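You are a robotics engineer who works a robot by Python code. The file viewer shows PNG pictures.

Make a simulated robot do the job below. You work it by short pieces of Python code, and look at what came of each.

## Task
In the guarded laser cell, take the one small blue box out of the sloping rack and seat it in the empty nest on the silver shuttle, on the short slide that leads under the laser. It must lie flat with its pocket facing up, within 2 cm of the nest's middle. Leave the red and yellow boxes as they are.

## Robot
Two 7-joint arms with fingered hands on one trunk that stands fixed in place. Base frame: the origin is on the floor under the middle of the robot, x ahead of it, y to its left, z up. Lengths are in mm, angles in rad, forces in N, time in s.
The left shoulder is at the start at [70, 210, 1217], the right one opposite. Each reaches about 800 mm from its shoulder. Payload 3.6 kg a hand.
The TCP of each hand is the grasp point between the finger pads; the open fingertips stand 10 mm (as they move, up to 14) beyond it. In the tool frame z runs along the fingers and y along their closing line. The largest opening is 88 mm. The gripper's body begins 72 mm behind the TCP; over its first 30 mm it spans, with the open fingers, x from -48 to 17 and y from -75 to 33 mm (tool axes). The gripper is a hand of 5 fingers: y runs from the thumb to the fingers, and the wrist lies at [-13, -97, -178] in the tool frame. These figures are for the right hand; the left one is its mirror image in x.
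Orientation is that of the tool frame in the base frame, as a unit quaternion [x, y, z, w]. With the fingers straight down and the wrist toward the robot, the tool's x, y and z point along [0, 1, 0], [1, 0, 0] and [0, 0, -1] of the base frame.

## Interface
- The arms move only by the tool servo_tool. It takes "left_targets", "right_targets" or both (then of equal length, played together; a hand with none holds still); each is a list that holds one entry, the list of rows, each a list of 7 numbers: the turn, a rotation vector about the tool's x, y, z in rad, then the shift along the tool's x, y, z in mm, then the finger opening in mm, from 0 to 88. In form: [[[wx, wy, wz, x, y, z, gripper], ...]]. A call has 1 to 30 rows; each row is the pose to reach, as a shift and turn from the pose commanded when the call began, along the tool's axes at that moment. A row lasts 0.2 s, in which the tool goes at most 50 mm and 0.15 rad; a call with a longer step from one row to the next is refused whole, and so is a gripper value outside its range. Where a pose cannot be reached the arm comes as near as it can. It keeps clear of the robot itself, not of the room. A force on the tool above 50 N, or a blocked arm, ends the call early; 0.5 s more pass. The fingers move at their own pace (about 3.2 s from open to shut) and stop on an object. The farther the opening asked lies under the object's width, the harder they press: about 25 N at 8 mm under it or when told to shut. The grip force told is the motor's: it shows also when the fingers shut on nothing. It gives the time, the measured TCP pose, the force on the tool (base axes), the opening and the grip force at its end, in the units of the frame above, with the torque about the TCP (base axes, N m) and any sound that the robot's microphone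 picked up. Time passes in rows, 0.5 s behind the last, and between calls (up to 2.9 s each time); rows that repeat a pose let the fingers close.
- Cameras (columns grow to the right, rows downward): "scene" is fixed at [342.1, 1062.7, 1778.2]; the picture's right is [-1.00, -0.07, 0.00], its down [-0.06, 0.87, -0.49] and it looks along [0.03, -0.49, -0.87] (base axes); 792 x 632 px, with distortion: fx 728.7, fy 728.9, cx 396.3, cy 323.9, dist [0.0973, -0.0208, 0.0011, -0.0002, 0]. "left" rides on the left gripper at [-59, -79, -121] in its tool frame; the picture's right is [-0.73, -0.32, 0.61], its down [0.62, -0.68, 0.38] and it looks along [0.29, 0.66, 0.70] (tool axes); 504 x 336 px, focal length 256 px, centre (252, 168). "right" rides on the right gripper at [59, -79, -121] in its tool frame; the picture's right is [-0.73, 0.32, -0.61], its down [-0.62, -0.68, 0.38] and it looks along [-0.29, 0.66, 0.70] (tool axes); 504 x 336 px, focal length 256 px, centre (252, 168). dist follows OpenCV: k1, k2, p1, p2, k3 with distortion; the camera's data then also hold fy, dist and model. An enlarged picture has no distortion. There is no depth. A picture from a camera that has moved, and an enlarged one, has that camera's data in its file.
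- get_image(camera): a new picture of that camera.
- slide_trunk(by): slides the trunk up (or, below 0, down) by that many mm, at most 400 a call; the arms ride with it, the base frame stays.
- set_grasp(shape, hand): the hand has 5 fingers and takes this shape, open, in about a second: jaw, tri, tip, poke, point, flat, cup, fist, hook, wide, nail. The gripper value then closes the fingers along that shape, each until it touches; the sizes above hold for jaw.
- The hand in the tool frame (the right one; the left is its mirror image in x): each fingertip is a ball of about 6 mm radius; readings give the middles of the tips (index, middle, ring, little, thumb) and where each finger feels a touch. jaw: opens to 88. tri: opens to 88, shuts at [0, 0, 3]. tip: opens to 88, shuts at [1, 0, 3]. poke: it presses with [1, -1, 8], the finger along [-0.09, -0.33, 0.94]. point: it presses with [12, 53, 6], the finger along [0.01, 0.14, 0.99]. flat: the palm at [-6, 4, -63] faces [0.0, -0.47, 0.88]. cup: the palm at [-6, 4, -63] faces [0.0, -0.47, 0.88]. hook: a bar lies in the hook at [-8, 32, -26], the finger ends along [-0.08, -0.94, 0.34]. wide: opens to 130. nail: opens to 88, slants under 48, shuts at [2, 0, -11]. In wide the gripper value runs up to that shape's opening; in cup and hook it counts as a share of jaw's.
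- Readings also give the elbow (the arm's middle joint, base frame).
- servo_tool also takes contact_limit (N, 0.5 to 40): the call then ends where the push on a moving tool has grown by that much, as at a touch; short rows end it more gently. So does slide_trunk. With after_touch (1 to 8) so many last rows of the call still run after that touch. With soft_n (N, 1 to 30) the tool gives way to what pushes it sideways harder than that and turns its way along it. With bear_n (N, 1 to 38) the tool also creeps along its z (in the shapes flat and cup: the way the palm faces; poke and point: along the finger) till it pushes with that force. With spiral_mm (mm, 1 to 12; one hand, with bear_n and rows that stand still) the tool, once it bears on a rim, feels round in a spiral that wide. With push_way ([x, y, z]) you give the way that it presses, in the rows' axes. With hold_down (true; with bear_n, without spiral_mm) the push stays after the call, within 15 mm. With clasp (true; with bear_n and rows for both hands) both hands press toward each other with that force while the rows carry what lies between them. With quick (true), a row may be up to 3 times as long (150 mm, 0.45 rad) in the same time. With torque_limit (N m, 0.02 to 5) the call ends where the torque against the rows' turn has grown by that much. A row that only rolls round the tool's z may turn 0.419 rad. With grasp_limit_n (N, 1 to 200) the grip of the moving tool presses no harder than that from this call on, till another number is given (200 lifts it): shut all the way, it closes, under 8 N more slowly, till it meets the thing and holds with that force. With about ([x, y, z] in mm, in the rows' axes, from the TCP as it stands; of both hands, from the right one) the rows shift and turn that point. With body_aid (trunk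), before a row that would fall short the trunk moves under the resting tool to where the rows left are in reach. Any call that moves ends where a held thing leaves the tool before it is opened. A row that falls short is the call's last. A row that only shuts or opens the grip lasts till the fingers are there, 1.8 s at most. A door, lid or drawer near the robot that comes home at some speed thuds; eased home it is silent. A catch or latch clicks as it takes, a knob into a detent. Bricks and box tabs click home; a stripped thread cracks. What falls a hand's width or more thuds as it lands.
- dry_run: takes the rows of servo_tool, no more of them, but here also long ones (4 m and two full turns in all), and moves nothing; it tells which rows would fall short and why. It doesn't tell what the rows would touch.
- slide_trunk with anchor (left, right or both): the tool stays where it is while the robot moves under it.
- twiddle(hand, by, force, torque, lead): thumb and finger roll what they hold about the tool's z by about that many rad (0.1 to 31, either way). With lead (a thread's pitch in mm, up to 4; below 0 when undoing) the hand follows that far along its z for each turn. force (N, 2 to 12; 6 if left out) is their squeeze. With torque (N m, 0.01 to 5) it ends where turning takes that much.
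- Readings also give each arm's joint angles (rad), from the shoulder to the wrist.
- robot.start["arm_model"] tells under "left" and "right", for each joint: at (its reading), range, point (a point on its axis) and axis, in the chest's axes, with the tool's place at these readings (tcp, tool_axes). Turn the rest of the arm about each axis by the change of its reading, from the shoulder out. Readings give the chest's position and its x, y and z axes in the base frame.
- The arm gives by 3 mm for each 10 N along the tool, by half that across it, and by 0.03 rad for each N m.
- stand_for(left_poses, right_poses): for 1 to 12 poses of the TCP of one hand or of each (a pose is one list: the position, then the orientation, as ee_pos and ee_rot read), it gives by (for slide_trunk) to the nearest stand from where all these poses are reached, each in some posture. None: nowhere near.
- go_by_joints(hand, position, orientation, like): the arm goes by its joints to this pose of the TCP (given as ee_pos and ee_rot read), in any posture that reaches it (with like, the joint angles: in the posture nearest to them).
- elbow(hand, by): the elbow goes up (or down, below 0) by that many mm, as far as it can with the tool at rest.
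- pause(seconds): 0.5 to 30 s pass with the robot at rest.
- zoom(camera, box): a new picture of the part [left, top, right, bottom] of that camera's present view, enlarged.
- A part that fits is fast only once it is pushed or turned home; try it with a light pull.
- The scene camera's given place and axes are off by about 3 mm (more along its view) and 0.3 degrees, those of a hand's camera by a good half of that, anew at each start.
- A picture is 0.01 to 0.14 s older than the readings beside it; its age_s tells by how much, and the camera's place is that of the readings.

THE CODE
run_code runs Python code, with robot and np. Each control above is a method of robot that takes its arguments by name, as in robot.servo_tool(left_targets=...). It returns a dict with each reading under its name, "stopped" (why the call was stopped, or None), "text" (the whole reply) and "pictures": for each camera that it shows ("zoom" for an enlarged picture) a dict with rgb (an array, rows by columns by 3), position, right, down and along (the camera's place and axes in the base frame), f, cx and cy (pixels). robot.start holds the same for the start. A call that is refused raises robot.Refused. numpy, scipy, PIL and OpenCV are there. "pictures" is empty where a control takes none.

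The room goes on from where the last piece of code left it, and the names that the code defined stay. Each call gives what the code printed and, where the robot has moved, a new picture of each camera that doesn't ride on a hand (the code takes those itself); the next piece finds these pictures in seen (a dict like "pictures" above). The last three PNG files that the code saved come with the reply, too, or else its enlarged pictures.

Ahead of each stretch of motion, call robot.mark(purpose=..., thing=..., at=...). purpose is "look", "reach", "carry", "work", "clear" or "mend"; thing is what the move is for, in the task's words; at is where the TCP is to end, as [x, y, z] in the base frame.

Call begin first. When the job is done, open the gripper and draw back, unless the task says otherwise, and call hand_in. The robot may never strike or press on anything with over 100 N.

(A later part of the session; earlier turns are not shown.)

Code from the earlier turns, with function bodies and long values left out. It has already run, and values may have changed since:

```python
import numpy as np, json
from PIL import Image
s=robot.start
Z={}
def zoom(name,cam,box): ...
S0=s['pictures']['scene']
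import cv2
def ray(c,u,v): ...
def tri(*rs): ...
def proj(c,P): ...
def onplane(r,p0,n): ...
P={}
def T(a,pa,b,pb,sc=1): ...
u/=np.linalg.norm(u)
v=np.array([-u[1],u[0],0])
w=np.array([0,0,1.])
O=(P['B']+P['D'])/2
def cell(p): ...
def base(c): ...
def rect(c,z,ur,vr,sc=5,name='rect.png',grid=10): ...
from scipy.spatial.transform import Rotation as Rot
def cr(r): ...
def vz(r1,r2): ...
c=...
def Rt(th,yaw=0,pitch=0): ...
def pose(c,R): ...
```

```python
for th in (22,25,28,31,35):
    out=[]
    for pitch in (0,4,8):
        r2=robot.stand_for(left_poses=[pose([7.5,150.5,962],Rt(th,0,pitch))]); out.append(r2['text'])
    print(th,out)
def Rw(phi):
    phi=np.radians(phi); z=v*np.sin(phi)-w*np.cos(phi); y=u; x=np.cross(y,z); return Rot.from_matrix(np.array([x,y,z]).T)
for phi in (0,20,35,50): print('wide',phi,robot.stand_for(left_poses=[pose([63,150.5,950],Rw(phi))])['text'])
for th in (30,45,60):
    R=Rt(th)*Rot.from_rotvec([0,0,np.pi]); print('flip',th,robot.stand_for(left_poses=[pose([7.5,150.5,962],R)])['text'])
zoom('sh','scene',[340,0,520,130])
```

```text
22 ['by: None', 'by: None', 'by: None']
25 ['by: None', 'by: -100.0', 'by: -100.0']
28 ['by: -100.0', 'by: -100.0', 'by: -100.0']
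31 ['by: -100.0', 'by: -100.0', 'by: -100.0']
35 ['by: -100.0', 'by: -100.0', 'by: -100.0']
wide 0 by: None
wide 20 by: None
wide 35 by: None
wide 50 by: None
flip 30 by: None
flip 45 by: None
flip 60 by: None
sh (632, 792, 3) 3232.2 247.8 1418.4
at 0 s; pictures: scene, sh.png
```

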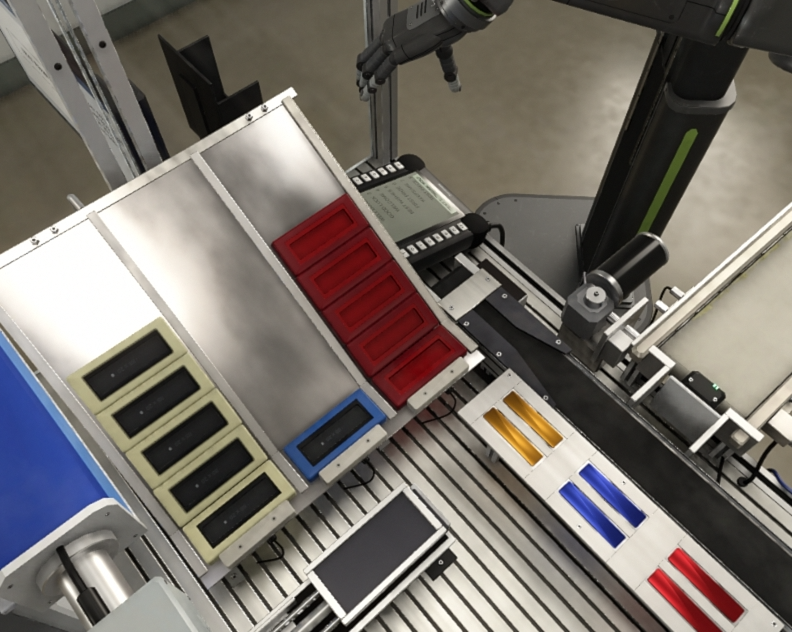

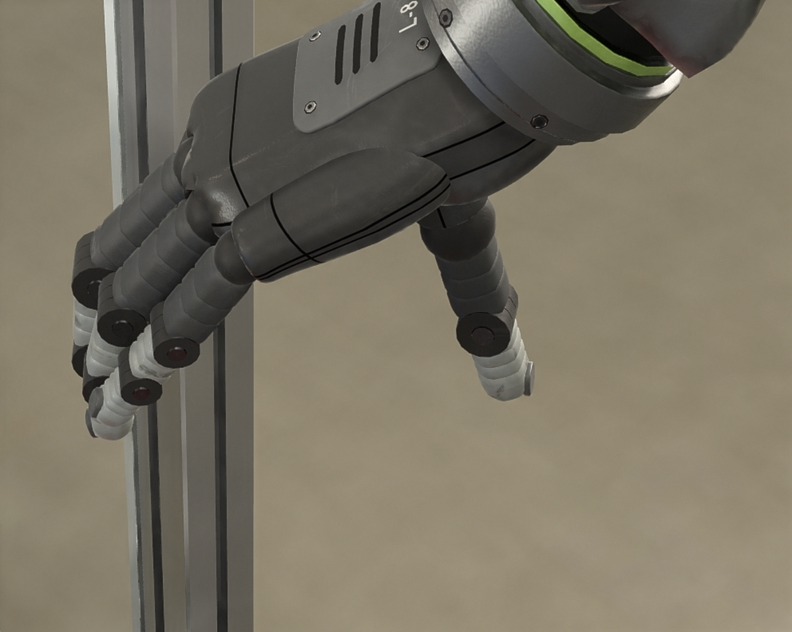

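```python
robot.mark(purpose='reach',thing='small blue box',at=[float(x) for x in base([-56,0,899])])
r=robot.set_grasp(shape='tip',hand='left')
print(r['text'])
zoom('sh','scene',[340,0,520,130])
L1=robot.get_image(camera='left')['pictures']['left']
Image.fromarray(L1['rgb']).resize((1008,672),Image.BICUBIC).save('l.png')
```

```text
time_s: 0.9
left_ee_pos: [364.0, 411.4, 1181.4]
left_ee_rot: [0.707, 0.707, 0.0, 0.001]
left_ft_force: [0.3, 0.3, 0.8]
left_wrist_torque: [-0.01, 0.02, -0.02]
left_gripper_width: 87.5
left_grip_force: 0.0
left_shape: tip
left_fingertips: [[0.0, 49.0, 1.2], [6.8, -3.0, -34.7], [20.6, -5.8, -42.3], [31.2, -6.6, -46.8], [-0.2, -50.1, 1.6]]
left_joint angles: [0.846, 2.101, -0.567, 2.206, 1.841, -1.018, 0.354]
left_elbow: [-21.7, 484.1, 1327.5]
right_ee_pos: [499.0, 38.0, 1149.4]
right_ee_rot: [0.707, 0.707, 0.0, 0.0]
right_ft_force: [0.6, 0.2, -0.2]
right_wrist_torque: [0.01, -0.01, 0.03]
right_gripper_width: 87.7
right_grip_force: 0.1
right_shape: jaw
right_fingertips: [[5.3, 49.7, 1.8], [-9.2, 50.7, 3.1], [-23.4, 50.0, 0.6], [-36.0, 48.5, -15.9], [-0.4, -49.5, 0.8]]
right_joint angles: [2.04, 0.264, -1.728, 1.789, 1.356, -1.412, 1.559]
right_elbow: [342.9, -259.8, 1351.3]
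trunk travel left (down, up): [-753.0, 187.0]
chest position: [2.4, 0.9, 1217.2]
chest axes: [[1.0, -0.0001, -0.0018], [0.0001, 1.0, -0.0015], [0.0018, 0.0015, 1.0]]
sh (632, 792, 3) 3232.2 247.8 1418.4
at 1 s; pictures: scene, sh.png, l.png
```

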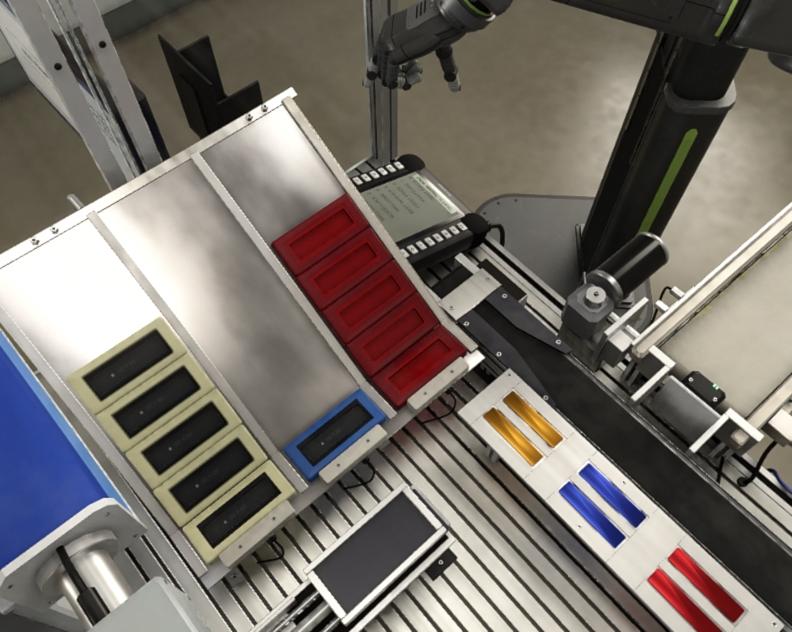

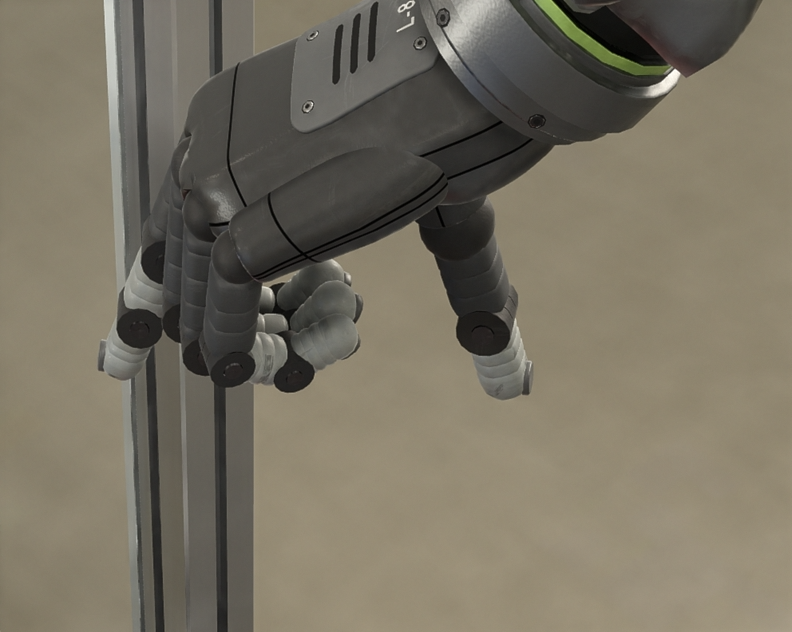

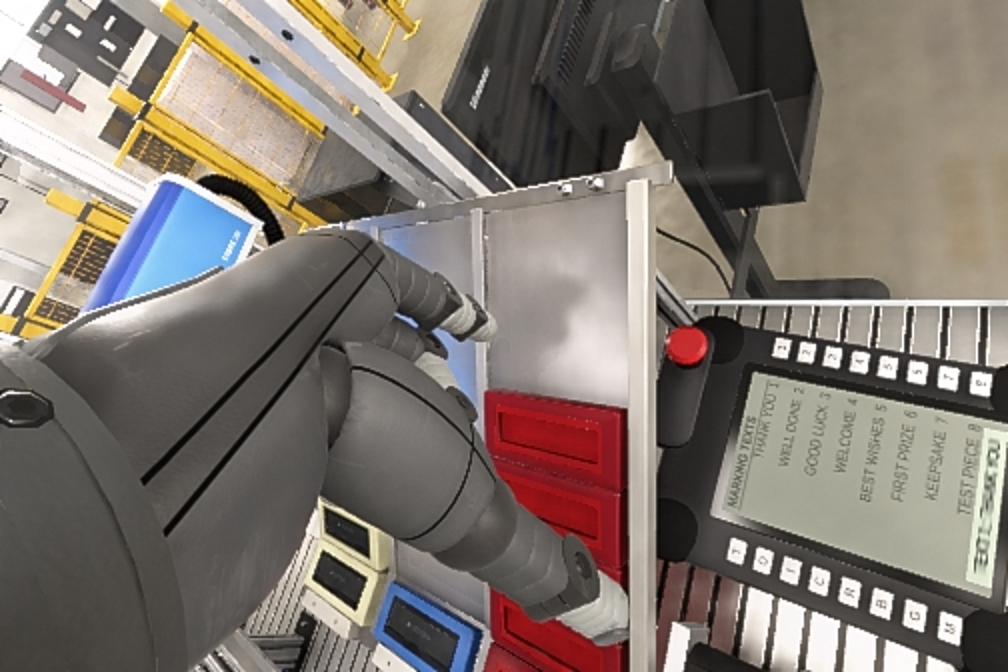

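```python
def getpose(r): return np.array(r['left_ee_pos']),Rot.from_quat(r['left_ee_rot'])
p0,R0=getpose(r)
tips=p0+R0.apply(np.array(r['left_fingertips']))
zoom('sh2','scene',[355,15,475,110])
q=proj(Z['sh2'],tips); print(q)
im=Z['sh2']['rgb'].copy()
im=np.clip((im/255.)**0.65*255,0,255).astype(np.uint8)
for t,a in zip(tips,q):
    d=(t-Z['sh2']['position'])@Z['sh2']['along']
    cv2.circle(im,tuple(int(x) for x in a),int(6*Z['sh2']['f']/d),(255,0,0),1)
Image.fromarray(im).resize((1584,1264),Image.BICUBIC).save('a.png')
zoom('lh','left',[180,130,330,230]); zoom('lt','left',[240,256,360,336])
ims=[]
for n in('lh','lt'):
    im=Z[n]['rgb'].copy(); q=proj(Z[n],tips)
    for t,a in zip(tips,q):
        d=(t-Z[n]['position'])@Z[n]['along']
        cv2.circle(im,tuple(int(x) for x in a),int(6*Z[n]['f']/d),(255,0,0),1)
    ims.append(im)
Image.fromarray(np.hstack(ims)).resize((1512,504),Image.BICUBIC).save('b.png')
```

```text
sh2 (632, 792, 3) 4851.5 272.5 2035.0
[[116.167 460.782]
 [418.605 337.64 ]
 [432.586 360.14 ]
 [435.041 384.084]
 [686.453 489.527]]
lh (336, 504, 3) 859.4 241.9 127.7
lt (336, 504, 3) 1074.3 50.4 -369.6
at 1 s; pictures: lh.png, lt.png, b.png
```

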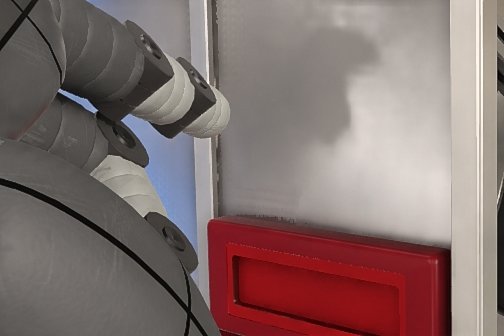

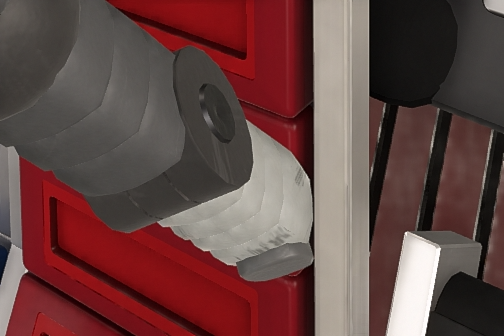

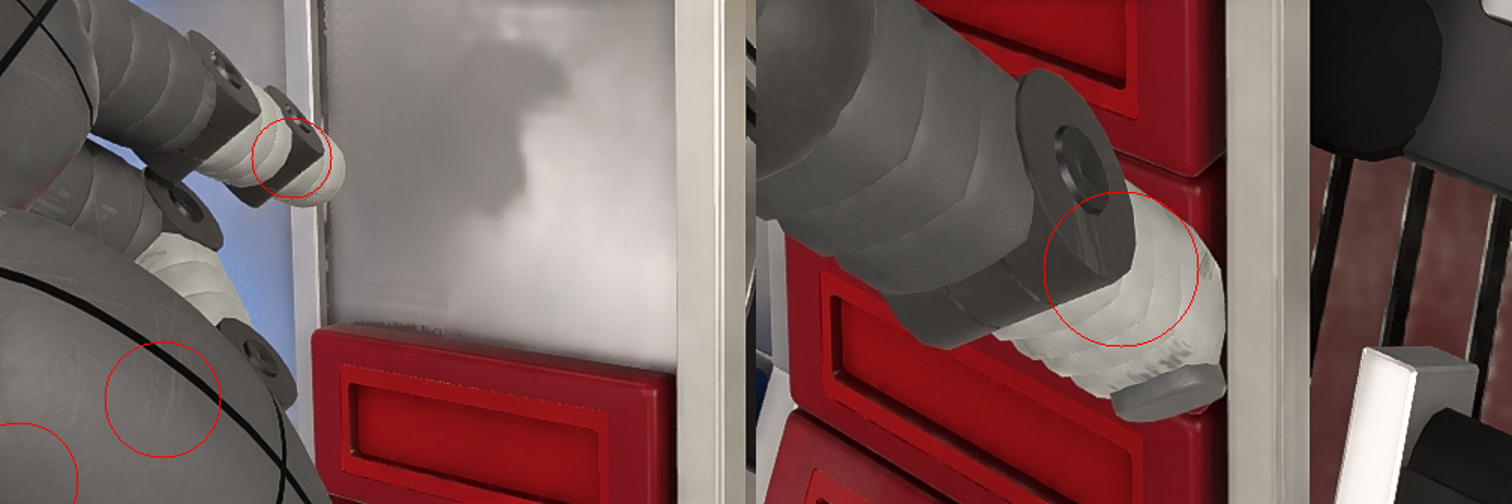

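View /workdir/runs/start0/a.png

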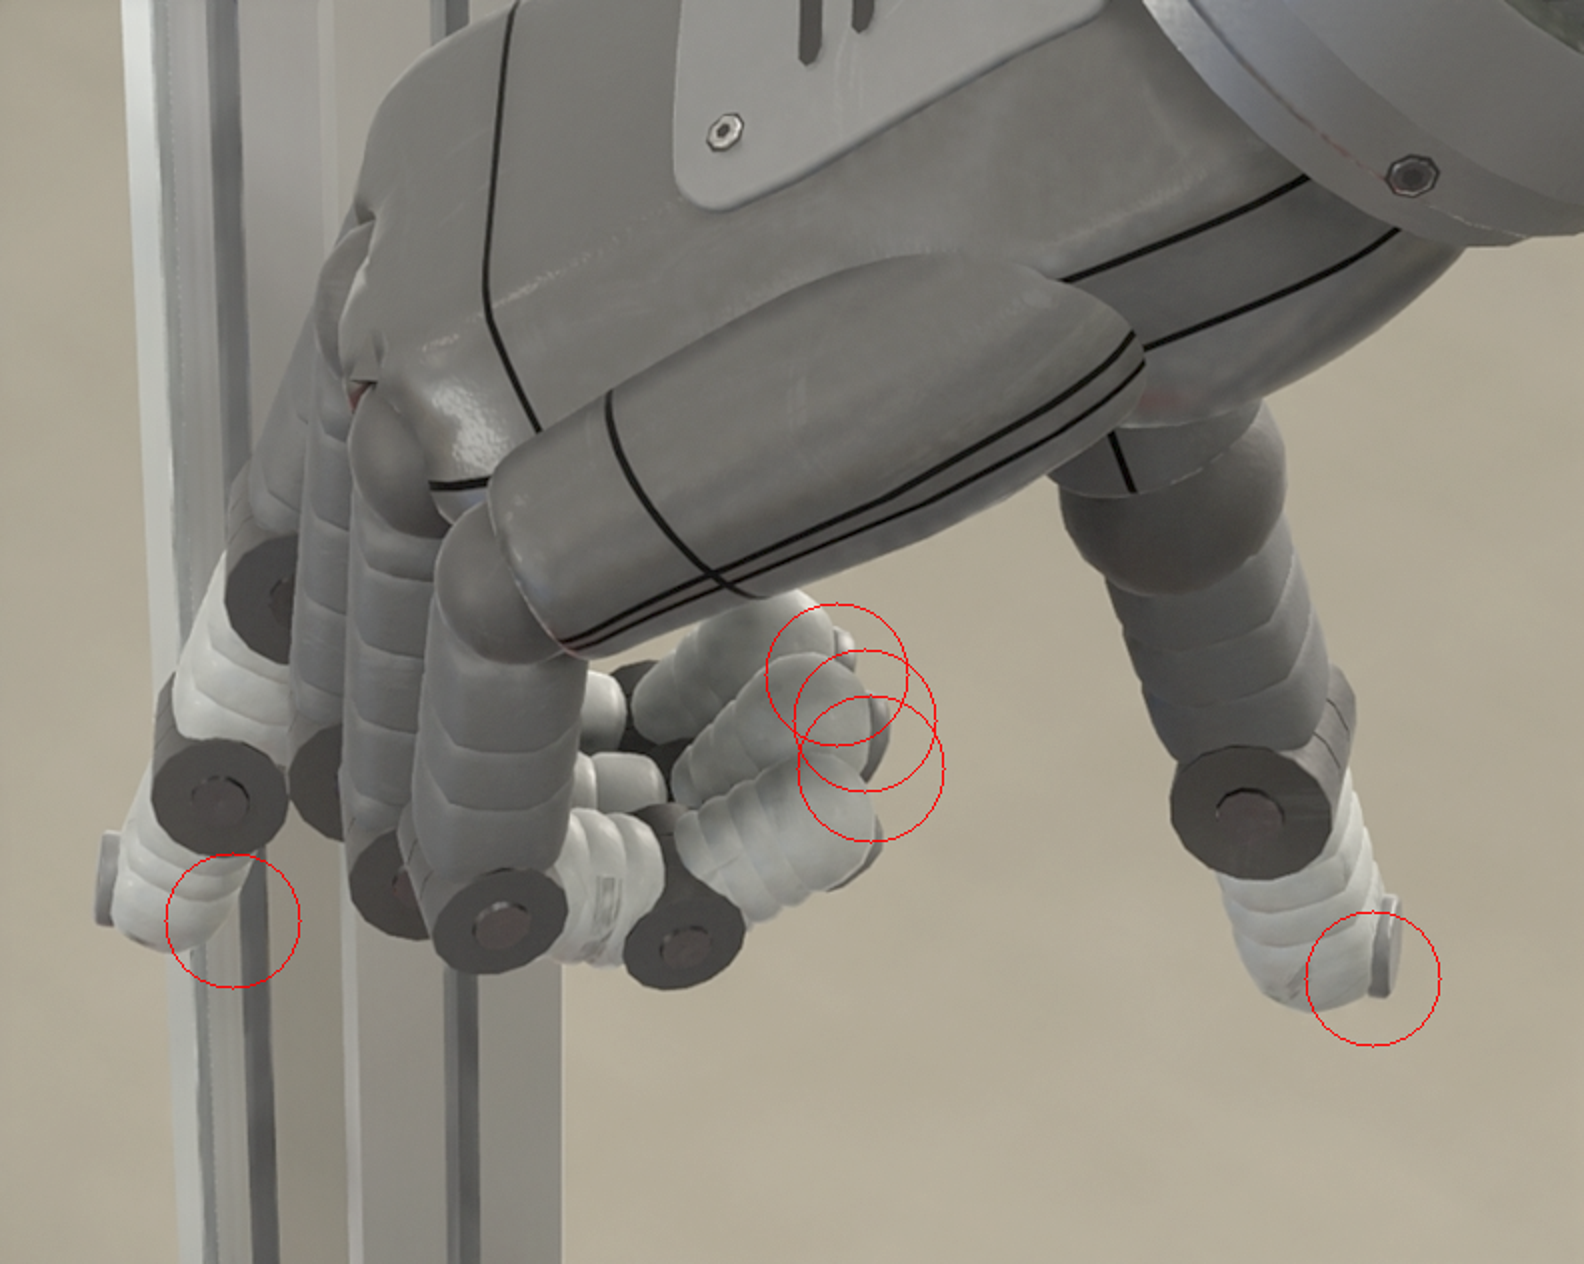

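```python
off=np.array([30,17])
K={}
for n,px,x in [('lPIP',(500,925),39),('lDIP',(685,940),37),('rPIP',(412,885),28),('mPIP',(352,785),13),('iDIP',(220,797),3.5),('tIP',(1250,813),6.5)]:
    a=np.array(px)/2+off
    pw=onplane(ray(Z['sh2'],*a),p0+R0.apply([x,0,0]),R0.apply([1,0,0]))
    K[n]=R0.inv().apply(pw-p0); print(n,K[n])
for th in (20,25,28,31):
    R=Rt(th); tipz=R.apply([0,0,3])[2]
    print(th,{n:round(R.apply(k)[2]-6*np.cos(np.radians(th))-tipz,1) for n,k in K.items()})
M=s['arm_model']['left']
def fk(q,chest=np.array([2.4,0.9,1217.2])):
    R=Rot.identity(); t=np.zeros(3); pts=[]
    for i in range(7):
        a=np.array(M['axis'][i]);a=a/np.linalg.norm(a);p=np.array(M['point'][i])
        pts.append(R.apply(p)+t)
        Ri=Rot.from_rotvec(a*(q[i]-M['at'][i])); ti=p-Ri.apply(p)
        t=R.apply(ti)+t; R=R*Ri
    CA=np.array(s['chest axes']).T
    return CA@(R.apply(M['tcp'])+t)+chest, Rot.from_matrix(CA)*R*Rot.from_matrix(np.array(M['tool_axes']).T), np.array(pts)@CA.T+chest
print(fk(r['left_joint angles'])[0])
from scipy.optimize import least_squares
lo,hi=np.array(M['range']).T
def ik(p,R,q0,cz):
    ch=np.array([2.4,.9,cz])
    def f(q):
        a,b,_=fk(q,ch); return np.r_[a-p,200*(b*R.inv()).as_rotvec(),0.3*(q-q0)]
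    o=least_squares(f,np.clip(q0,lo+1e-3,hi-1e-3),bounds=(lo,hi)); return o.x,np.linalg.norm(o.fun[:6]),fk(o.x,ch)[2]
q0=np.array(r['left_joint angles'])
for cz in (1217,1160,1117):
  for th in (22,25,28):
    for c in ([-56,0,900],[7.5,150.5,962]):
        q,e,pts=ik(base(c),Rt(th),q0,cz); print(cz,th,c,q,round(e,1),'elbow',cell(pts[3]).round(),'wrist',cell(pts[5]).round())
```

```text
lPIP [ 39.     18.013 -32.392]
lDIP [ 37.      2.918 -29.907]
rPIP [ 28.     26.044 -26.059]
mPIP [ 13.     32.179 -22.808]
iDIP [  3.5    44.312 -12.235]
tIP [  6.5   -43.385 -18.606]
20 {'lPIP': np.float64(14.3), 'lDIP': np.float64(12.6), 'rPIP': np.float64(12.1), 'mPIP': np.float64(14.2), 'iDIP': np.float64(7.5), 'tIP': np.float64(12.4)}
25 {'lPIP': np.float64(10.2), 'lDIP': np.float64(8.7), 'rPIP': np.float64(9.1), 'mPIP': np.float64(12.5), 'iDIP': np.float64(6.9), 'tIP': np.float64(11.4)}
28 {'lPIP': np.float64(7.6), 'lDIP': np.float64(6.4), 'rPIP': np.float64(7.2), 'mPIP': np.float64(11.4), 'iDIP': np.float64(6.5), 'tIP': np.float64(10.7)}
31 {'lPIP': np.float64(5.1), 'lDIP': np.float64(4.0), 'rPIP': np.float64(5.3), 'mPIP': np.float64(10.3), 'iDIP': np.float64(6.1), 'tIP': np.float64(10.0)}
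[ 361.962  409.203 1183.501]
1217 22 [-56, 0, 900] [ 0.991  1.359 -1.377  1.248  0.849 -1.414  2.575] 0.0 elbow [-364.   47. 1171.] wrist [-134.  -97. 1060.]
1217 22 [7.5, 150.5, 962] [ 0.893  1.309 -0.933  0.611  0.77  -1.183  1.945] 0.0 elbow [-360.   37. 1167.] wrist [ -71.   54. 1122.]
1217 25 [-56, 0, 900] [ 0.847  1.369 -1.222  1.29   0.781 -1.414  2.626] 0.0 elbow [-369.   53. 1166.] wrist [-143.  -97. 1056.]
1217 25 [7.5, 150.5, 962] [ 0.783  1.357 -0.883  0.713  0.779 -1.161  2.043] 0.0 elbow [-367.   52. 1169.] wrist [ -79.   54. 1118.]
1217 28 [-56, 0, 900] [ 0.697  1.373 -1.063  1.329  0.714 -1.414  2.675] 0.0 elbow [-373.   58. 1161.] wrist [-151.  -97. 1051.]
1217 28 [7.5, 150.5, 962] [ 0.69   1.398 -0.855  0.795  0.788 -1.128  2.14 ] 0.0 elbow [-374.   63. 1172.] wrist [ -87.   54. 1113.]
1160 22 [-56, 0, 900] [ 1.958  1.384 -2.385  1.339  1.024 -1.414  2.591] 0.0 elbow [-362.   50. 1170.] wrist [-134.  -97. 1060.]
1160 22 [7.5, 150.5, 962] [ 0.968  1.371 -0.855  0.705  0.703 -1.315  1.882] 0.0 elbow [-363.   49. 1129.] wrist [ -71.   54. 1122.]
1160 25 [-56, 0, 900] [ 1.931  1.413 -2.346  1.383  0.959 -1.414  2.647] 0.0 elbow [-366.   57. 1165.] wrist [-143.  -97. 1056.]
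1160 25 [7.5, 150.5, 962] [ 0.852  1.42  -0.81   0.797  0.735 -1.286  1.973] 0.0 elbow [-371.   63. 1131.] wrist [ -79.   54. 1118.]
1160 28 [-56, 0, 900] [ 1.886  1.439 -2.294  1.423  0.894 -1.414  2.702] 0.0 elbow [-370.   63. 1161.] wrist [-151.  -97. 1051.]
1160 28 [7.5, 150.5, 962] [ 0.751  1.466 -0.786  0.875  0.767 -1.246  2.067] 0.0 elbow [-378.   74. 1136.] wrist [ -87.   54. 1113.]
1117 22 [-56, 0, 900] [-0.689  2.201 -0.224  1.38   1.574 -1.03   2.663] 0.0 elbow [-357.  -21. 1235.] wrist [-134.  -97. 1060.]
1117 22 [7.5, 150.5, 962] [ 1.086  1.38  -0.823  0.721  0.622 -1.404  1.805] 0.0 elbow [-362.   50. 1098.] wrist [ -71.   54. 1122.]
1117 25 [-56, 0, 900] [-0.633  2.111 -0.163  1.425  1.405 -1.105  2.744] 0.0 elbow [-360.    3. 1224.] wrist [-143.  -97. 1056.]
1117 25 [7.5, 150.5, 962] [ 0.958  1.431 -0.766  0.815  0.666 -1.378  1.892] 0.0 elbow [-371.   64. 1098.] wrist [ -79.   54. 1118.]
1117 28 [-56, 0, 900] [-0.585  2.025 -0.113  1.467  1.258 -1.175  2.805] 0.0 elbow [-364.   23. 1211.] wrist [-151.  -97. 1051.]
1117 28 [7.5, 150.5, 962] [ 0.841  1.481 -0.732  0.894  0.712 -1.339  1.983] 0.0 elbow [-379.   76. 1102.] wrist [ -87.   54. 1113.]
at 1 s; pictures: none, as the robot has not moved
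```

```python
from scipy.spatial.transform import Slerp
cmd=[p0.copy(),R0]
def rel(p,R,g,frm=None):
    pc,Rc=frm or cmd
    return [float(x) for x in np.r_[(Rc.inv()*R).as_rotvec(),Rc.inv().apply(np.array(p)-pc),g]]
for th in (15,18,20,22,24):
    rows=[rel(base(c),Rt(th),70) for c in ([-100,-30,1050],[-56,0,940],[-56,0,900],[-56,0,980],[7.5,150.5,985],[7.5,150.5,960])]
    d=robot.dry_run(left_targets=[rows]); print(th,d['text'])
print(cell(p0))
```

```text
15 left hand would fall short: row 5, 6 (row 5: joint 1 at its end (1 is at the shoulder); short by 18.0 mm and 0.0 rad; the last pose is in reach with the trunk moved by -50.0 mm; with body_aid the robot looks for a place from which the rows are in reach)
left fingertips at the last pose, as now bent (base frame): [[302.0, 875.0, 960.0], [327.0, 826.0, 993.0], [318.0, 813.0, 997.0], [311.0, 805.0, 999.0], [371.0, 805.0, 961.0]]
18 left hand would fall short: row 5, 6 (row 5: joint 1 at its end (1 is at the shoulder); short by 5.0 mm and 0.0 rad; another posture of the arm reaches the last pose; with body_aid the robot looks for a place from which the rows are in reach)
left fingertips at the last pose, as now bent (base frame): [[302.0, 875.0, 960.0], [325.0, 825.0, 993.0], [317.0, 812.0, 995.0], [310.0, 803.0, 997.0], [371.0, 805.0, 961.0]]
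20 left hand would fall short: row 6 (row 6: joint 1 at its end (1 is at the shoulder); short by 19.0 mm and 0.0 rad; another posture of the arm reaches the last pose; with body_aid the robot looks for a place from which the rows are in reach)
left fingertips at the last pose, as now bent (base frame): [[302.0, 875.0, 960.0], [325.0, 824.0, 992.0], [316.0, 811.0, 994.0], [309.0, 803.0, 995.0], [371.0, 805.0, 961.0]]
22 left hand would fall short: row 6 (row 6: joint 1 at its end (1 is at the shoulder); short by 9.0 mm and 0.0 rad; another posture of the arm reaches the last pose; with body_aid the robot looks for a place from which the rows are in reach)
left fingertips at the last pose, as now bent (base frame): [[302.0, 875.0, 960.0], [324.0, 824.0, 991.0], [315.0, 810.0, 993.0], [308.0, 802.0, 993.0], [371.0, 805.0, 961.0]]
24 every row is in reach
left fingertips at the last pose, as now bent (base frame): [[302.0, 875.0, 960.0], [323.0, 823.0, 991.0], [314.0, 810.0, 991.0], [307.0, 801.0, 992.0], [371.0, 805.0, 961.0]]
[-279.118 -169.847 1181.4  ]
at 1 s; pictures: scene
```

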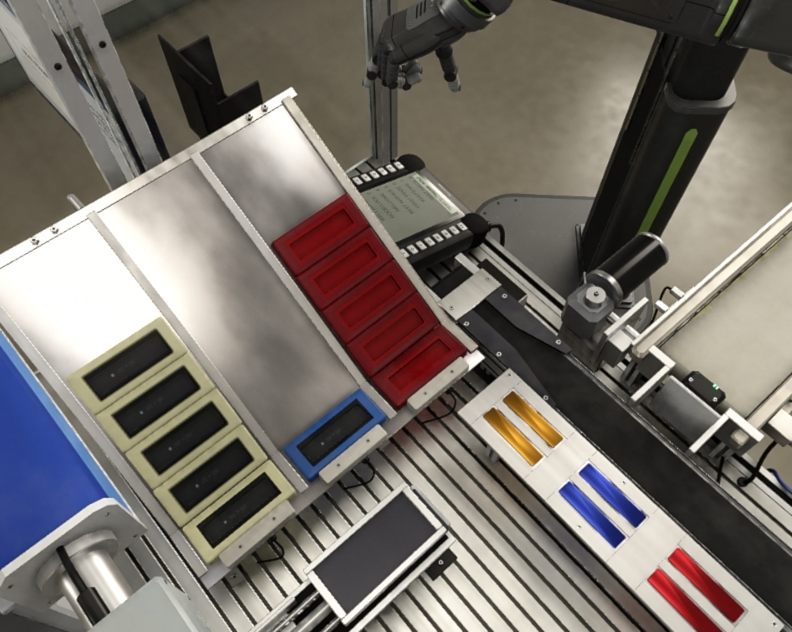

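```python
def ik1(p,R,q0,q1,cz=1217.2):
    ch=np.array([2.4,.9,cz])
    def f(x):
        a,b,_=fk(np.r_[q1,x],ch); return np.r_[a-p,200*(b*R.inv()).as_rotvec()]
    o=least_squares(f,q0[1:]); q=np.r_[q1,o.x]; return q,np.linalg.norm(o.fun),fk(q,ch)[2]
for c in ([-56,0,960],[-56,0,900],[7.5,150.5,962]):
    print(c)
    q,e,_=ik(base(c),Rt(21),q0,1217)
    for q1 in (1.2,.9,.6,.3,0,-.3,-.6,-.9,-1.15):
        q,e,pts=ik1(base(c),Rt(21),q,q1); print('  ',q,round(e,1),pts[3].round())
print(onplane(ray(S0,381,165),[0,0,750],w))
```

```text
[-56, 0, 960]
   [ 1.2    1.428 -1.453  1.327  0.876 -1.538  2.486] 0.0 [ 139.  509. 1194.]
   [ 0.9    1.414 -1.094  1.327  0.817 -1.574  2.453] 0.0 [ 136.  508. 1182.]
   [ 0.6    1.372 -0.709  1.327  0.728 -1.624  2.403] 0.0 [ 133.  506. 1164.]
   [ 0.3    1.171 -0.128  1.327  0.422 -1.748  2.209] 0.0 [ 134.  490. 1108.]
   [ 0.     1.306 -0.     1.467  0.592 -1.637  2.347] 21.5 [  99.  505. 1137.]
   [-0.3    1.586 -0.     1.505  0.902 -1.425  2.547] 29.5 [  99.  516. 1213.]
   [-0.6    1.869 -0.     1.444  1.193 -1.224  2.667] 19.2 [ 145.  503. 1275.]
   [-0.9    2.329 -0.31   1.327  1.783 -0.825  2.671] 0.0 [ 247.  438. 1323.]
   [-1.15   2.689 -0.721  1.327  2.685 -0.478  2.233] 0.0 [ 323.  361. 1307.]
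[-56, 0, 900]
   [ 1.2    1.355 -1.639  1.232  0.918 -1.384  2.581] 0.0 [ 157.  503. 1181.]
   [ 0.9    1.347 -1.25   1.232  0.831 -1.437  2.536] 0.0 [ 150.  502. 1165.]
   [ 0.6    1.304 -0.835  1.232  0.717 -1.499  2.473] 0.0 [ 144.  500. 1144.]
   [ 0.3    1.131 -0.257  1.232  0.432 -1.613  2.297] 0.0 [ 137.  484. 1095.]
   [ 0.     1.156 -0.     1.402  0.442 -1.561  2.334] 24.9 [  99.  490. 1094.]
   [-0.3    1.421 -0.     1.495  0.734 -1.367  2.55 ] 42.8 [  84.  513. 1165.]
   [-0.6    1.72  -0.     1.486  1.024 -1.156  2.718] 42.8 [ 120.  513. 1238.]
   [-0.9    2.001 -0.     1.377  1.316 -0.988  2.795] 22.8 [ 188.  488. 1274.]
   [-1.15   2.363 -0.268  1.232  1.864 -0.706  2.721] 0.0 [ 276.  430. 1279.]
[7.5, 150.5, 962]
   [ 1.2    1.316 -1.476  0.568  1.009 -1.126  1.966] 0.0 [ 169.  499. 1182.]
   [ 0.9    1.283 -0.88   0.568  0.729 -1.196  1.902] 0.0 [ 167.  497. 1164.]
   [ 0.6    1.134 -0.001  0.634  0.184 -1.293  1.742] 3.2 [ 167.  487. 1127.]
   [ 0.3    1.238 -0.001  0.834  0.423 -1.298  1.883] 16.5 [ 127.  499. 1130.]
   [ 0.     1.376 -0.     0.96   0.671 -1.227  2.036] 28.2 [  99.  510. 1158.]
   [-0.3    1.539 -0.     1.01   0.927 -1.108  2.166] 33.9 [  95.  516. 1199.]
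   [-0.6    1.709 -0.     0.983  1.2   -0.977  2.24 ] 31.1 [ 118.  513. 1236.]
   [-0.9    1.867 -0.     0.873  1.516 -0.866  2.217] 20.2 [ 158.  503. 1250.]
   [-1.15   1.975 -0.     0.712  1.836 -0.817  2.099] 7.8 [ 192.  491. 1240.]
[431.945 145.316 750.   ]
at 1 s; pictures: none, as the robot has not moved
```

```python
for cz in (1167,1137,1117,1087):
  for c in ([-56,0,980],[-56,0,900],[7.5,150.5,962]):
    print(cz,c)
    q=np.array([-1.1,2.4,-.4,1.2,1.9,-.7,2.5])
    for q1 in (-1.1,-.9,-.7,-.5):
        q,e,pts=ik1(base(c),Rt(20),q,q1,cz); print('  ',q,round(e,1),pts[3].round(), round(min((q-lo).min(),(hi-q).min()),2))
R1=robot.get_image(camera='right')['pictures']['right']
print(proj(L1,[[432,145,750],[432,145,1000]])*2,proj(R1,[[432,145,750],[432,145,1000]])*2)
print('holder',tri(ray(S0,159,36),ray(R1,168/2,41/2)),tri(ray(S0,208,36),ray(R1,380/2,102/2)),tri(ray(S0,159,36),ray(R1,380/2,102/2)),tri(ray(S0,258,81),ray(R1,325/2,288/2)))
```

```text
1167 [-56, 0, 980]
   [-1.1    2.828 -0.948  1.362  3.171 -0.549  1.789] 0.0 [ 331.  327. 1281.] -0.31
   [-0.9    2.657 -0.701  1.362  2.477 -0.633  2.241] 0.0 [ 290.  369. 1313.] -0.09
   [-0.7    2.393 -0.415  1.362  1.89  -0.9    2.51 ] 0.0 [ 230.  427. 1316.] 0.17
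   [-0.5    1.952 -0.     1.393  1.306 -1.352  2.535] 4.8 [ 150.  494. 1253.] 0.06
1167 [-56, 0, 900]
   [-1.1    2.587 -0.59   1.299  2.383 -0.559  2.409] 0.0 [ 306.  385. 1260.] -0.02
   [-0.9    2.208 -0.158  1.299  1.633 -0.947  2.671] 0.0 [ 228.  459. 1256.] 0.25
   [-0.7    1.937 -0.     1.406  1.28  -1.158  2.676] 16.9 [ 163.  496. 1232.] 0.26
   [-0.5    1.756 -0.     1.475  1.086 -1.277  2.627] 29.0 [ 123.  511. 1203.] 0.14
1167 [7.5, 150.5, 962]
   [-1.1    2.095 -0.302  0.622  2.254 -0.851  1.881] 0.0 [ 213.  479. 1209.] 0.05
   [-0.9    1.935 -0.     0.748  1.672 -0.962  2.04 ] 7.3 [ 174.  496. 1212.] 0.25
   [-0.7    1.848 -0.     0.865  1.441 -1.013  2.106] 16.1 [ 146.  504. 1213.] 0.4
   [-0.5    1.748 -0.     0.942  1.234 -1.086  2.122] 23.2 [ 121.  511. 1201.] 0.33
1137 [-56, 0, 980]
   [-1.1    2.882 -1.052  1.365  3.359 -0.602  1.624] 0.0 [ 335.  313. 1256.] -0.5
   [-0.9    2.741 -0.813  1.365  2.713 -0.629  2.053] 0.0 [ 297.  349. 1292.] -0.18
   [-0.7    2.525 -0.552  1.365  2.117 -0.825  2.38 ] 0.0 [ 244.  399. 1306.] 0.04
   [-0.5    2.163 -0.191  1.365  1.559 -1.217  2.505] 0.0 [ 175.  467. 1270.] 0.2
1137 [-56, 0, 900]
   [-1.1    2.699 -0.746  1.332  2.722 -0.517  2.16 ] 0.0 [ 319.  359. 1240.] -0.13
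   [-0.9    2.451 -0.452  1.332  2.017 -0.741  2.544] 0.0 [ 265.  415. 1258.] 0.12
   [-0.7    2.002 -0.     1.363  1.365 -1.198  2.625] 4.7 [ 175.  488. 1216.] 0.22
   [-0.5    1.832 -0.     1.452  1.17  -1.306  2.6  ] 19.4 [ 133.  506. 1193.] 0.11
1137 [7.5, 150.5, 962]
   [-1.1    2.225 -0.679  0.644  2.744 -0.806  1.708] 0.0 [ 234.  464. 1195.] 0.05
   [-0.9    1.97  -0.     0.668  1.748 -1.019  1.945] 1.3 [ 181.  492. 1188.] 0.25
   [-0.7    1.893 -0.     0.803  1.513 -1.056  2.03 ] 9.9 [ 155.  500. 1193.] 0.36
   [-0.5    1.801 -0.     0.901  1.3   -1.12   2.066] 17.9 [ 129.  508. 1185.] 0.29
1117 [-56, 0, 980]
   [-1.1    2.91  -1.117  1.361  3.456 -0.646  1.537] 0.0 [ 337.  305. 1238.] -0.59
   [-0.9    2.786 -0.88   1.361  2.849 -0.644  1.937] 0.0 [ 301.  337. 1276.] -0.22
   [-0.7    2.593 -0.626  1.362  2.254 -0.8    2.285] 0.0 [ 251.  384. 1295.] -0.03
   [-0.5    2.289 -0.312  1.362  1.721 -1.127  2.46 ] 0.0 [ 188.  446. 1275.] 0.28
1117 [-56, 0, 900]
   [-1.1    2.757 -0.833  1.347  2.922 -0.518  1.999] 0.0 [ 325.  344. 1225.] -0.19
   [-0.9    2.547 -0.566  1.348  2.211 -0.678  2.43 ] 0.0 [ 277.  394. 1250.] 0.02
   [-0.7    2.184 -0.19   1.348  1.594 -1.065  2.603] 0.0 [ 203.  463. 1230.] 0.35
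   [-0.5    1.881 -0.     1.432  1.225 -1.324  2.578] 13.4 [ 140.  501. 1185.] 0.09
1117 [7.5, 150.5, 962]
   [-1.1    2.273 -0.825  0.645  2.945 -0.818  1.616] 0.0 [ 241.  457. 1182.] -0.08
   [-0.9    2.094 -0.324  0.645  2.13  -0.945  1.854] 0.0 [ 201.  480. 1186.] 0.25
   [-0.7    1.922 -0.     0.759  1.559 -1.085  1.978] 6.7 [ 160.  497. 1179.] 0.33
   [-0.5    1.836 -0.     0.87   1.342 -1.143  2.026] 15.0 [ 134.  505. 1174.] 0.27
1087 [-56, 0, 980]
   [-1.1    2.943 -1.21   1.347  3.57  -0.72   1.433] 0.0 [ 338.  297. 1212.] -0.71
   [-0.9    2.842 -0.972  1.347  3.021 -0.684  1.785] 0.0 [ 304.  323. 1252.] -0.28
   [-0.7    2.677 -0.721  1.347  2.439 -0.79   2.141] 0.0 [ 258.  364. 1276.] -0.11
   [-0.5    2.42  -0.43   1.347  1.908 -1.055  2.368] 0.0 [ 200.  421. 1269.] 0.15
1087 [-56, 0, 900]
   [-1.1    2.828 -0.948  1.362  3.171 -0.549  1.789] 0.0 [ 331.  327. 1201.] -0.31
   [-0.9    2.657 -0.701  1.362  2.477 -0.633  2.241] 0.0 [ 290.  369. 1233.] -0.09
   [-0.7    2.393 -0.415  1.362  1.89  -0.9    2.51 ] 0.0 [ 230.  427. 1236.] 0.17
   [-0.5    1.952 -0.     1.393  1.306 -1.352  2.535] 4.8 [ 150.  494. 1173.] 0.06
1087 [7.5, 150.5, 962]
   [-1.1    2.318 -0.996  0.628  3.173 -0.865  1.505] 0.0 [ 247.  451. 1159.] -0.31
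   [-0.9    2.191 -0.576  0.628  2.457 -0.925  1.733] 0.0 [ 215.  468. 1171.] 0.25
   [-0.7    1.964 -0.     0.69   1.622 -1.128  1.899] 3.3 [ 168.  493. 1158.] 0.29
   [-0.5    1.885 -0.     0.82   1.403 -1.175  1.965] 11.8 [ 141.  501. 1156.] 0.24
[[1034.367  313.836]
 [1093.788  100.443]] [[  8.802 568.043]
 [-39.069 522.376]]
holder (array([ 689.635,  243.602, 1054.526]), [45.89, 45.89]) (array([ 693.689,  159.892, 1043.698]), [18.5, 18.5]) (array([ 757.684,  162.426, 1019.422]), [2.02, 2.02]) (array([650.439, 111.47 , 912.821]), [15.74, 15.74])
at 1 s; pictures: none, as the robot has not moved
```

```python
zoom('rp','right',[0,236,150,336]); Image.fromarray(Z['rp']['rgb']).resize((1008,672),Image.BICUBIC).save('rp.png')
print(R1['position'],proj(Z['rp'],R1['position']-np.array([0,0,500]))*2)
zoom('sp','scene',[300,0,520,190])
zoom('lp','left',[384,0,504,200]); Image.fromarray(Z['lp']['rgb']).resize((1008,672),Image.BICUBIC).save('lp.png')
print(proj(S0,[[499,38,1149],[499,38,1049]]))
```

```text
rp (336, 504, 3) 859.4 846.7 -228.5
[ 420.5   98.6 1271.1] [[198.631 483.731]]
sp (632, 792, 3) 2485.0 349.6 1086.3
lp (336, 504, 3) 429.7 80.6 282.2
[[333.945 -91.627]
 [339.108 -25.23 ]]
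at 1 s; pictures: rp.png, sp.png, lp.png
```

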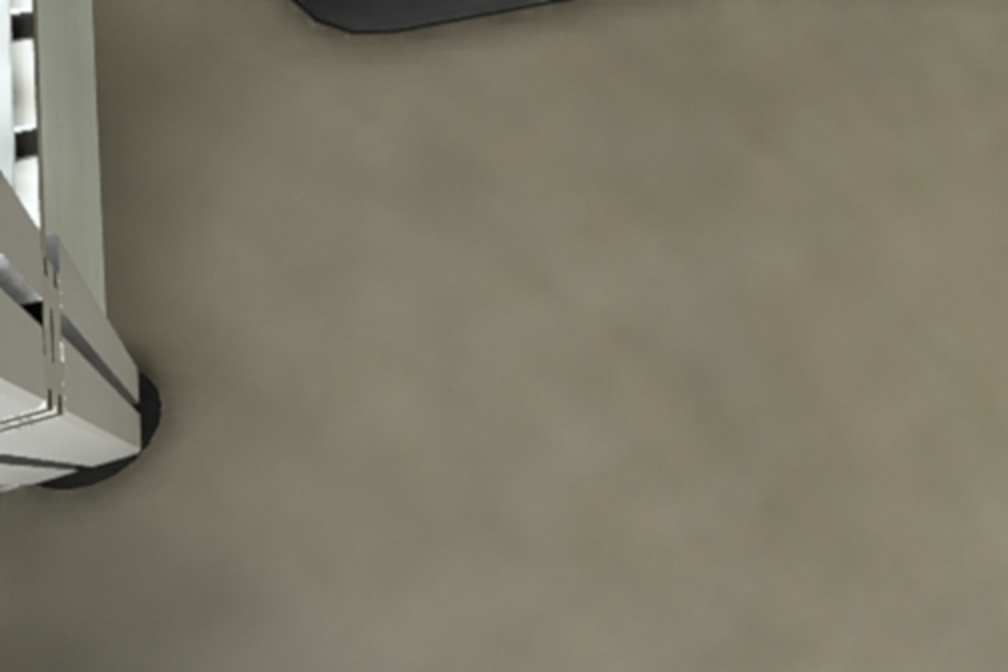

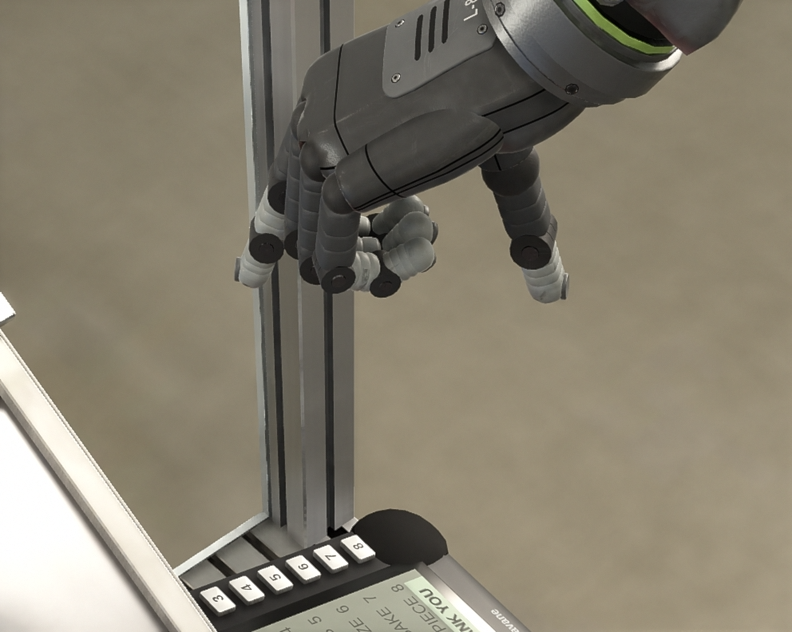

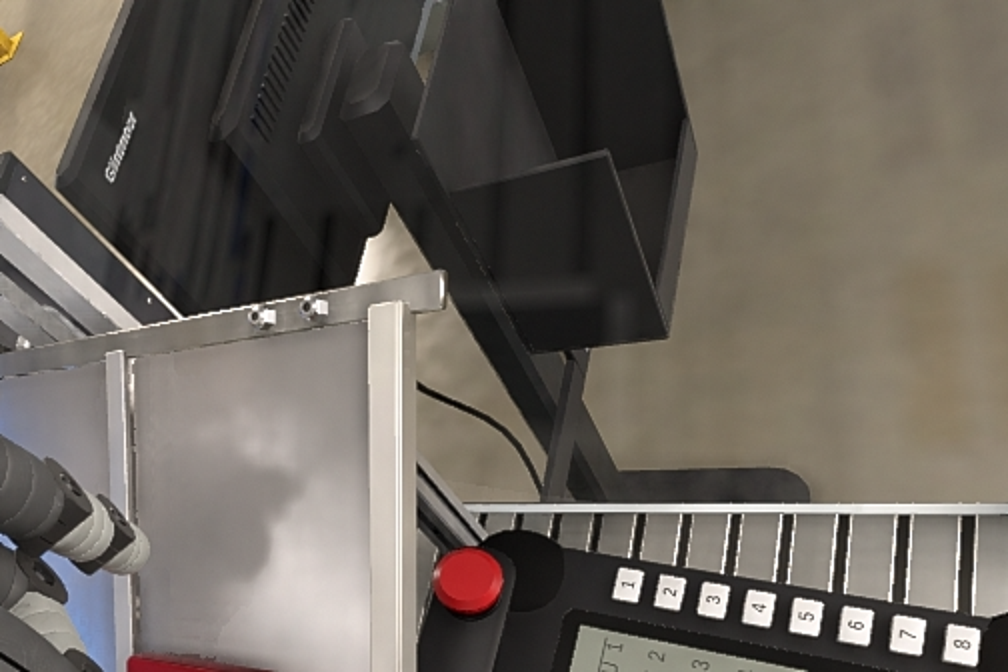

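```python
print(onplane(ray(Z['rp'],31,206),[0,0,750],w))
robot.mark(purpose='reach',thing='small blue box',at=[float(x) for x in base([-56,0,900])])
r=robot.slide_trunk(by=-100,contact_limit=10)
print(r['text'])
p0,R0=getpose(r); cmd=[p0.copy(),R0]
for th in (16,18,20,22):
    rows=[rel(base(c),Rt(th),70) for c in ([-80,0,975],[-56,0,900],[-56,0,980],[7.5,150.5,985],[12,156,960])]
    d=robot.dry_run(left_targets=[rows]); print(th,d['text'].split('\n')[0])
L2=robot.get_image(camera='left')['pictures']['left']
Image.fromarray(L2['rgb']).resize((1008,672),Image.BICUBIC).save('l.png')
```

```text
[421.478 128.35  750.   ]
time_s: 7.7
left_ee_pos: [363.5, 411.4, 1081.9]
left_ee_rot: [0.707, 0.707, 0.0, 0.001]
left_ft_force: [-0.4, 0.5, 0.3]
left_wrist_torque: [0.0, -0.01, -0.01]
left_gripper_width: 87.7
left_grip_force: 0.0
left_shape: tip
left_fingertips: [[0.9, 48.5, 1.6], [6.5, -3.0, -39.4], [21.0, -6.1, -46.0], [30.7, -6.7, -51.7], [-0.2, -50.1, 1.6]]
left_joint angles: [0.846, 2.107, -0.579, 2.211, 1.84, -1.005, 0.353]
left_elbow: [-19.6, 481.9, 1234.4]
right_ee_pos: [499.7, 39.6, 1049.0]
right_ee_rot: [0.707, 0.707, 0.0, -0.001]
right_ft_force: [0.4, 0.6, 0.4]
right_wrist_torque: [0.02, 0.01, -0.02]
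right_gripper_width: 87.7
right_grip_force: 0.0
right_shape: jaw
right_fingertips: [[5.3, 49.7, 1.8], [-9.2, 50.7, 3.1], [-23.4, 50.0, 0.6], [-36.0, 48.5, -15.9], [-0.4, -49.5, 0.8]]
right_joint angles: [2.033, 0.262, -1.731, 1.794, 1.349, -1.41, 1.564]
right_elbow: [346.4, -263.3, 1250.9]
trunk travel left (down, up): [-653.0, 287.0]
chest position: [1.5, 0.6, 1119.6]
chest axes: [[1.0, 0.0, -0.0018], [0.0, 1.0, -0.0015], [0.0018, 0.0015, 1.0]]
16 every row is in reach
18 every row is in reach
20 every row is in reach
22 every row is in reach
at 8 s; pictures: scene, l.png
```

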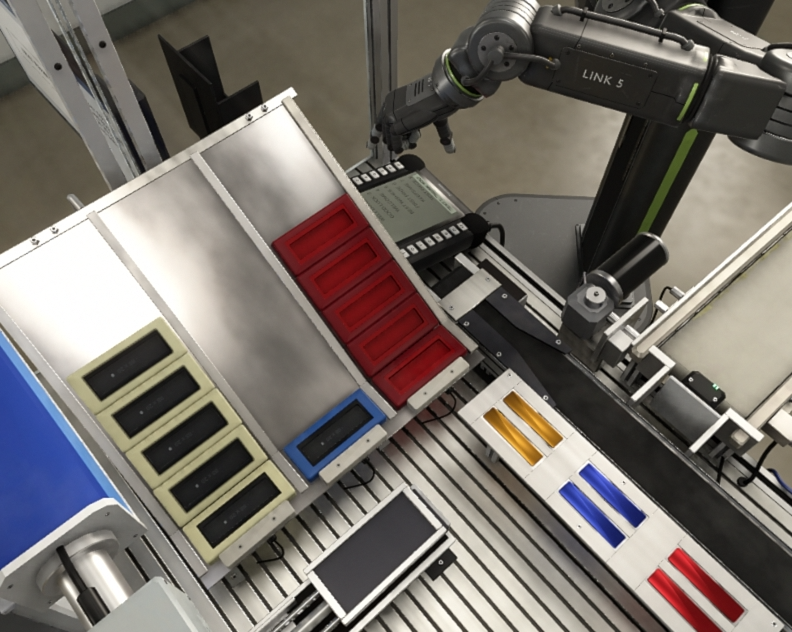

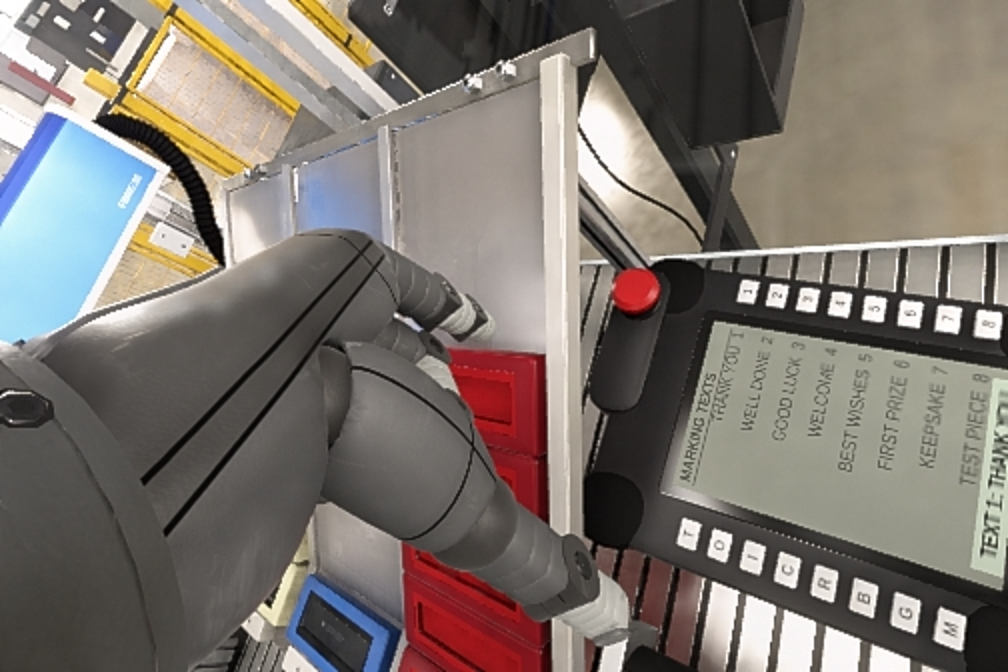

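```python
for n,a,b,c in [('top red corner near',(347,194),(626/2,408/2),(546/2,355/2)),('rack top corner',(293,87),(671/2,162/2),(594/2,30/2))]:
    p,e=tri(ray(S0,*a),ray(L1,*b),ray(L2,*c)); print(n,cell(p),e)
TH=19; RG=Rt(TH)
def ease(t): return t*t*(3-2*t)
def trap(t,a=0.2):
    vm=1/(1-a)
    return np.where(t<a,vm*t*t/(2*a),np.where(t>1-a,1-vm*(1-t)**2/(2*a),vm*(t-a/2)))
def bez(P,t):
    P=[np.array(p,float) for p in P]
    while len(P)>1: P=[(1-t)*a+t*b for a,b in zip(P,P[1:])]
    return P[0]
N=24
ts=trap(np.arange(1,N+1)/N)
ctrl=[cell(p0),[-215,-60,1085],[-85,0,1045],[-60,0,965]]
sl=Slerp([0,1],Rot.concatenate([R0,RG]))
path=[(base(bez(ctrl,t)),sl(t),88+(68-88)*t) for t in ts]
rows=[rel(*x) for x in path]
for p,R,g in path[::2]: print(cell(p).round(),'wrist',cell(p+R.apply([13,-97,-178])).round(),'cam',cell(p+R.apply([-59,-79,-121])).round())
print(robot.dry_run(left_targets=[rows])['text'])
```

```text
top red corner near [-210.745 -223.358  996.724] [3.05, 1.32, 1.92]
rack top corner [-239.255 -366.696 1063.896] [4.18, 2.81, 1.66]
[-278. -168. 1082.] wrist [-338.  -90. 1260.] cam [-376. -154. 1203.]
[-270. -154. 1082.] wrist [-339.  -79. 1258.] cam [-369. -148. 1202.]
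[-250. -128. 1081.] wrist [-336.  -63. 1253.] cam [-351. -138. 1200.]
[-224.  -99. 1077.] wrist [-326.  -51. 1245.] cam [-322. -129. 1195.]
[-197.  -75. 1070.] wrist [-311.  -45. 1235.] cam [-287. -123. 1188.]
[-169.  -53. 1060.] wrist [-290.  -46. 1223.] cam [-247. -117. 1179.]
[-141.  -35. 1048.] wrist [-265.  -52. 1209.] cam [-205. -111. 1169.]
[-116.  -21. 1033.] wrist [-235.  -60. 1193.] cam [-162. -106. 1156.]
[ -94.  -10. 1016.] wrist [-203.  -71. 1176.] cam [-120.  -99. 1141.]
[-76.  -3. 995.] wrist [-170.  -83. 1156.] cam [ -83.  -91. 1124.]
[-64.  -0. 976.] wrist [-144.  -92. 1139.] cam [ -56.  -83. 1108.]
[-60.  -0. 966.] wrist [-132.  -96. 1130.] cam [ -45.  -79. 1100.]
every row is in reach
left fingertips at the last pose, as now bent (base frame): [[361.0, 721.0, 964.0], [384.0, 670.0, 1000.0], [376.0, 657.0, 1002.0], [368.0, 648.0, 1005.0], [432.0, 651.0, 965.0]]
at 8 s; pictures: scene
```

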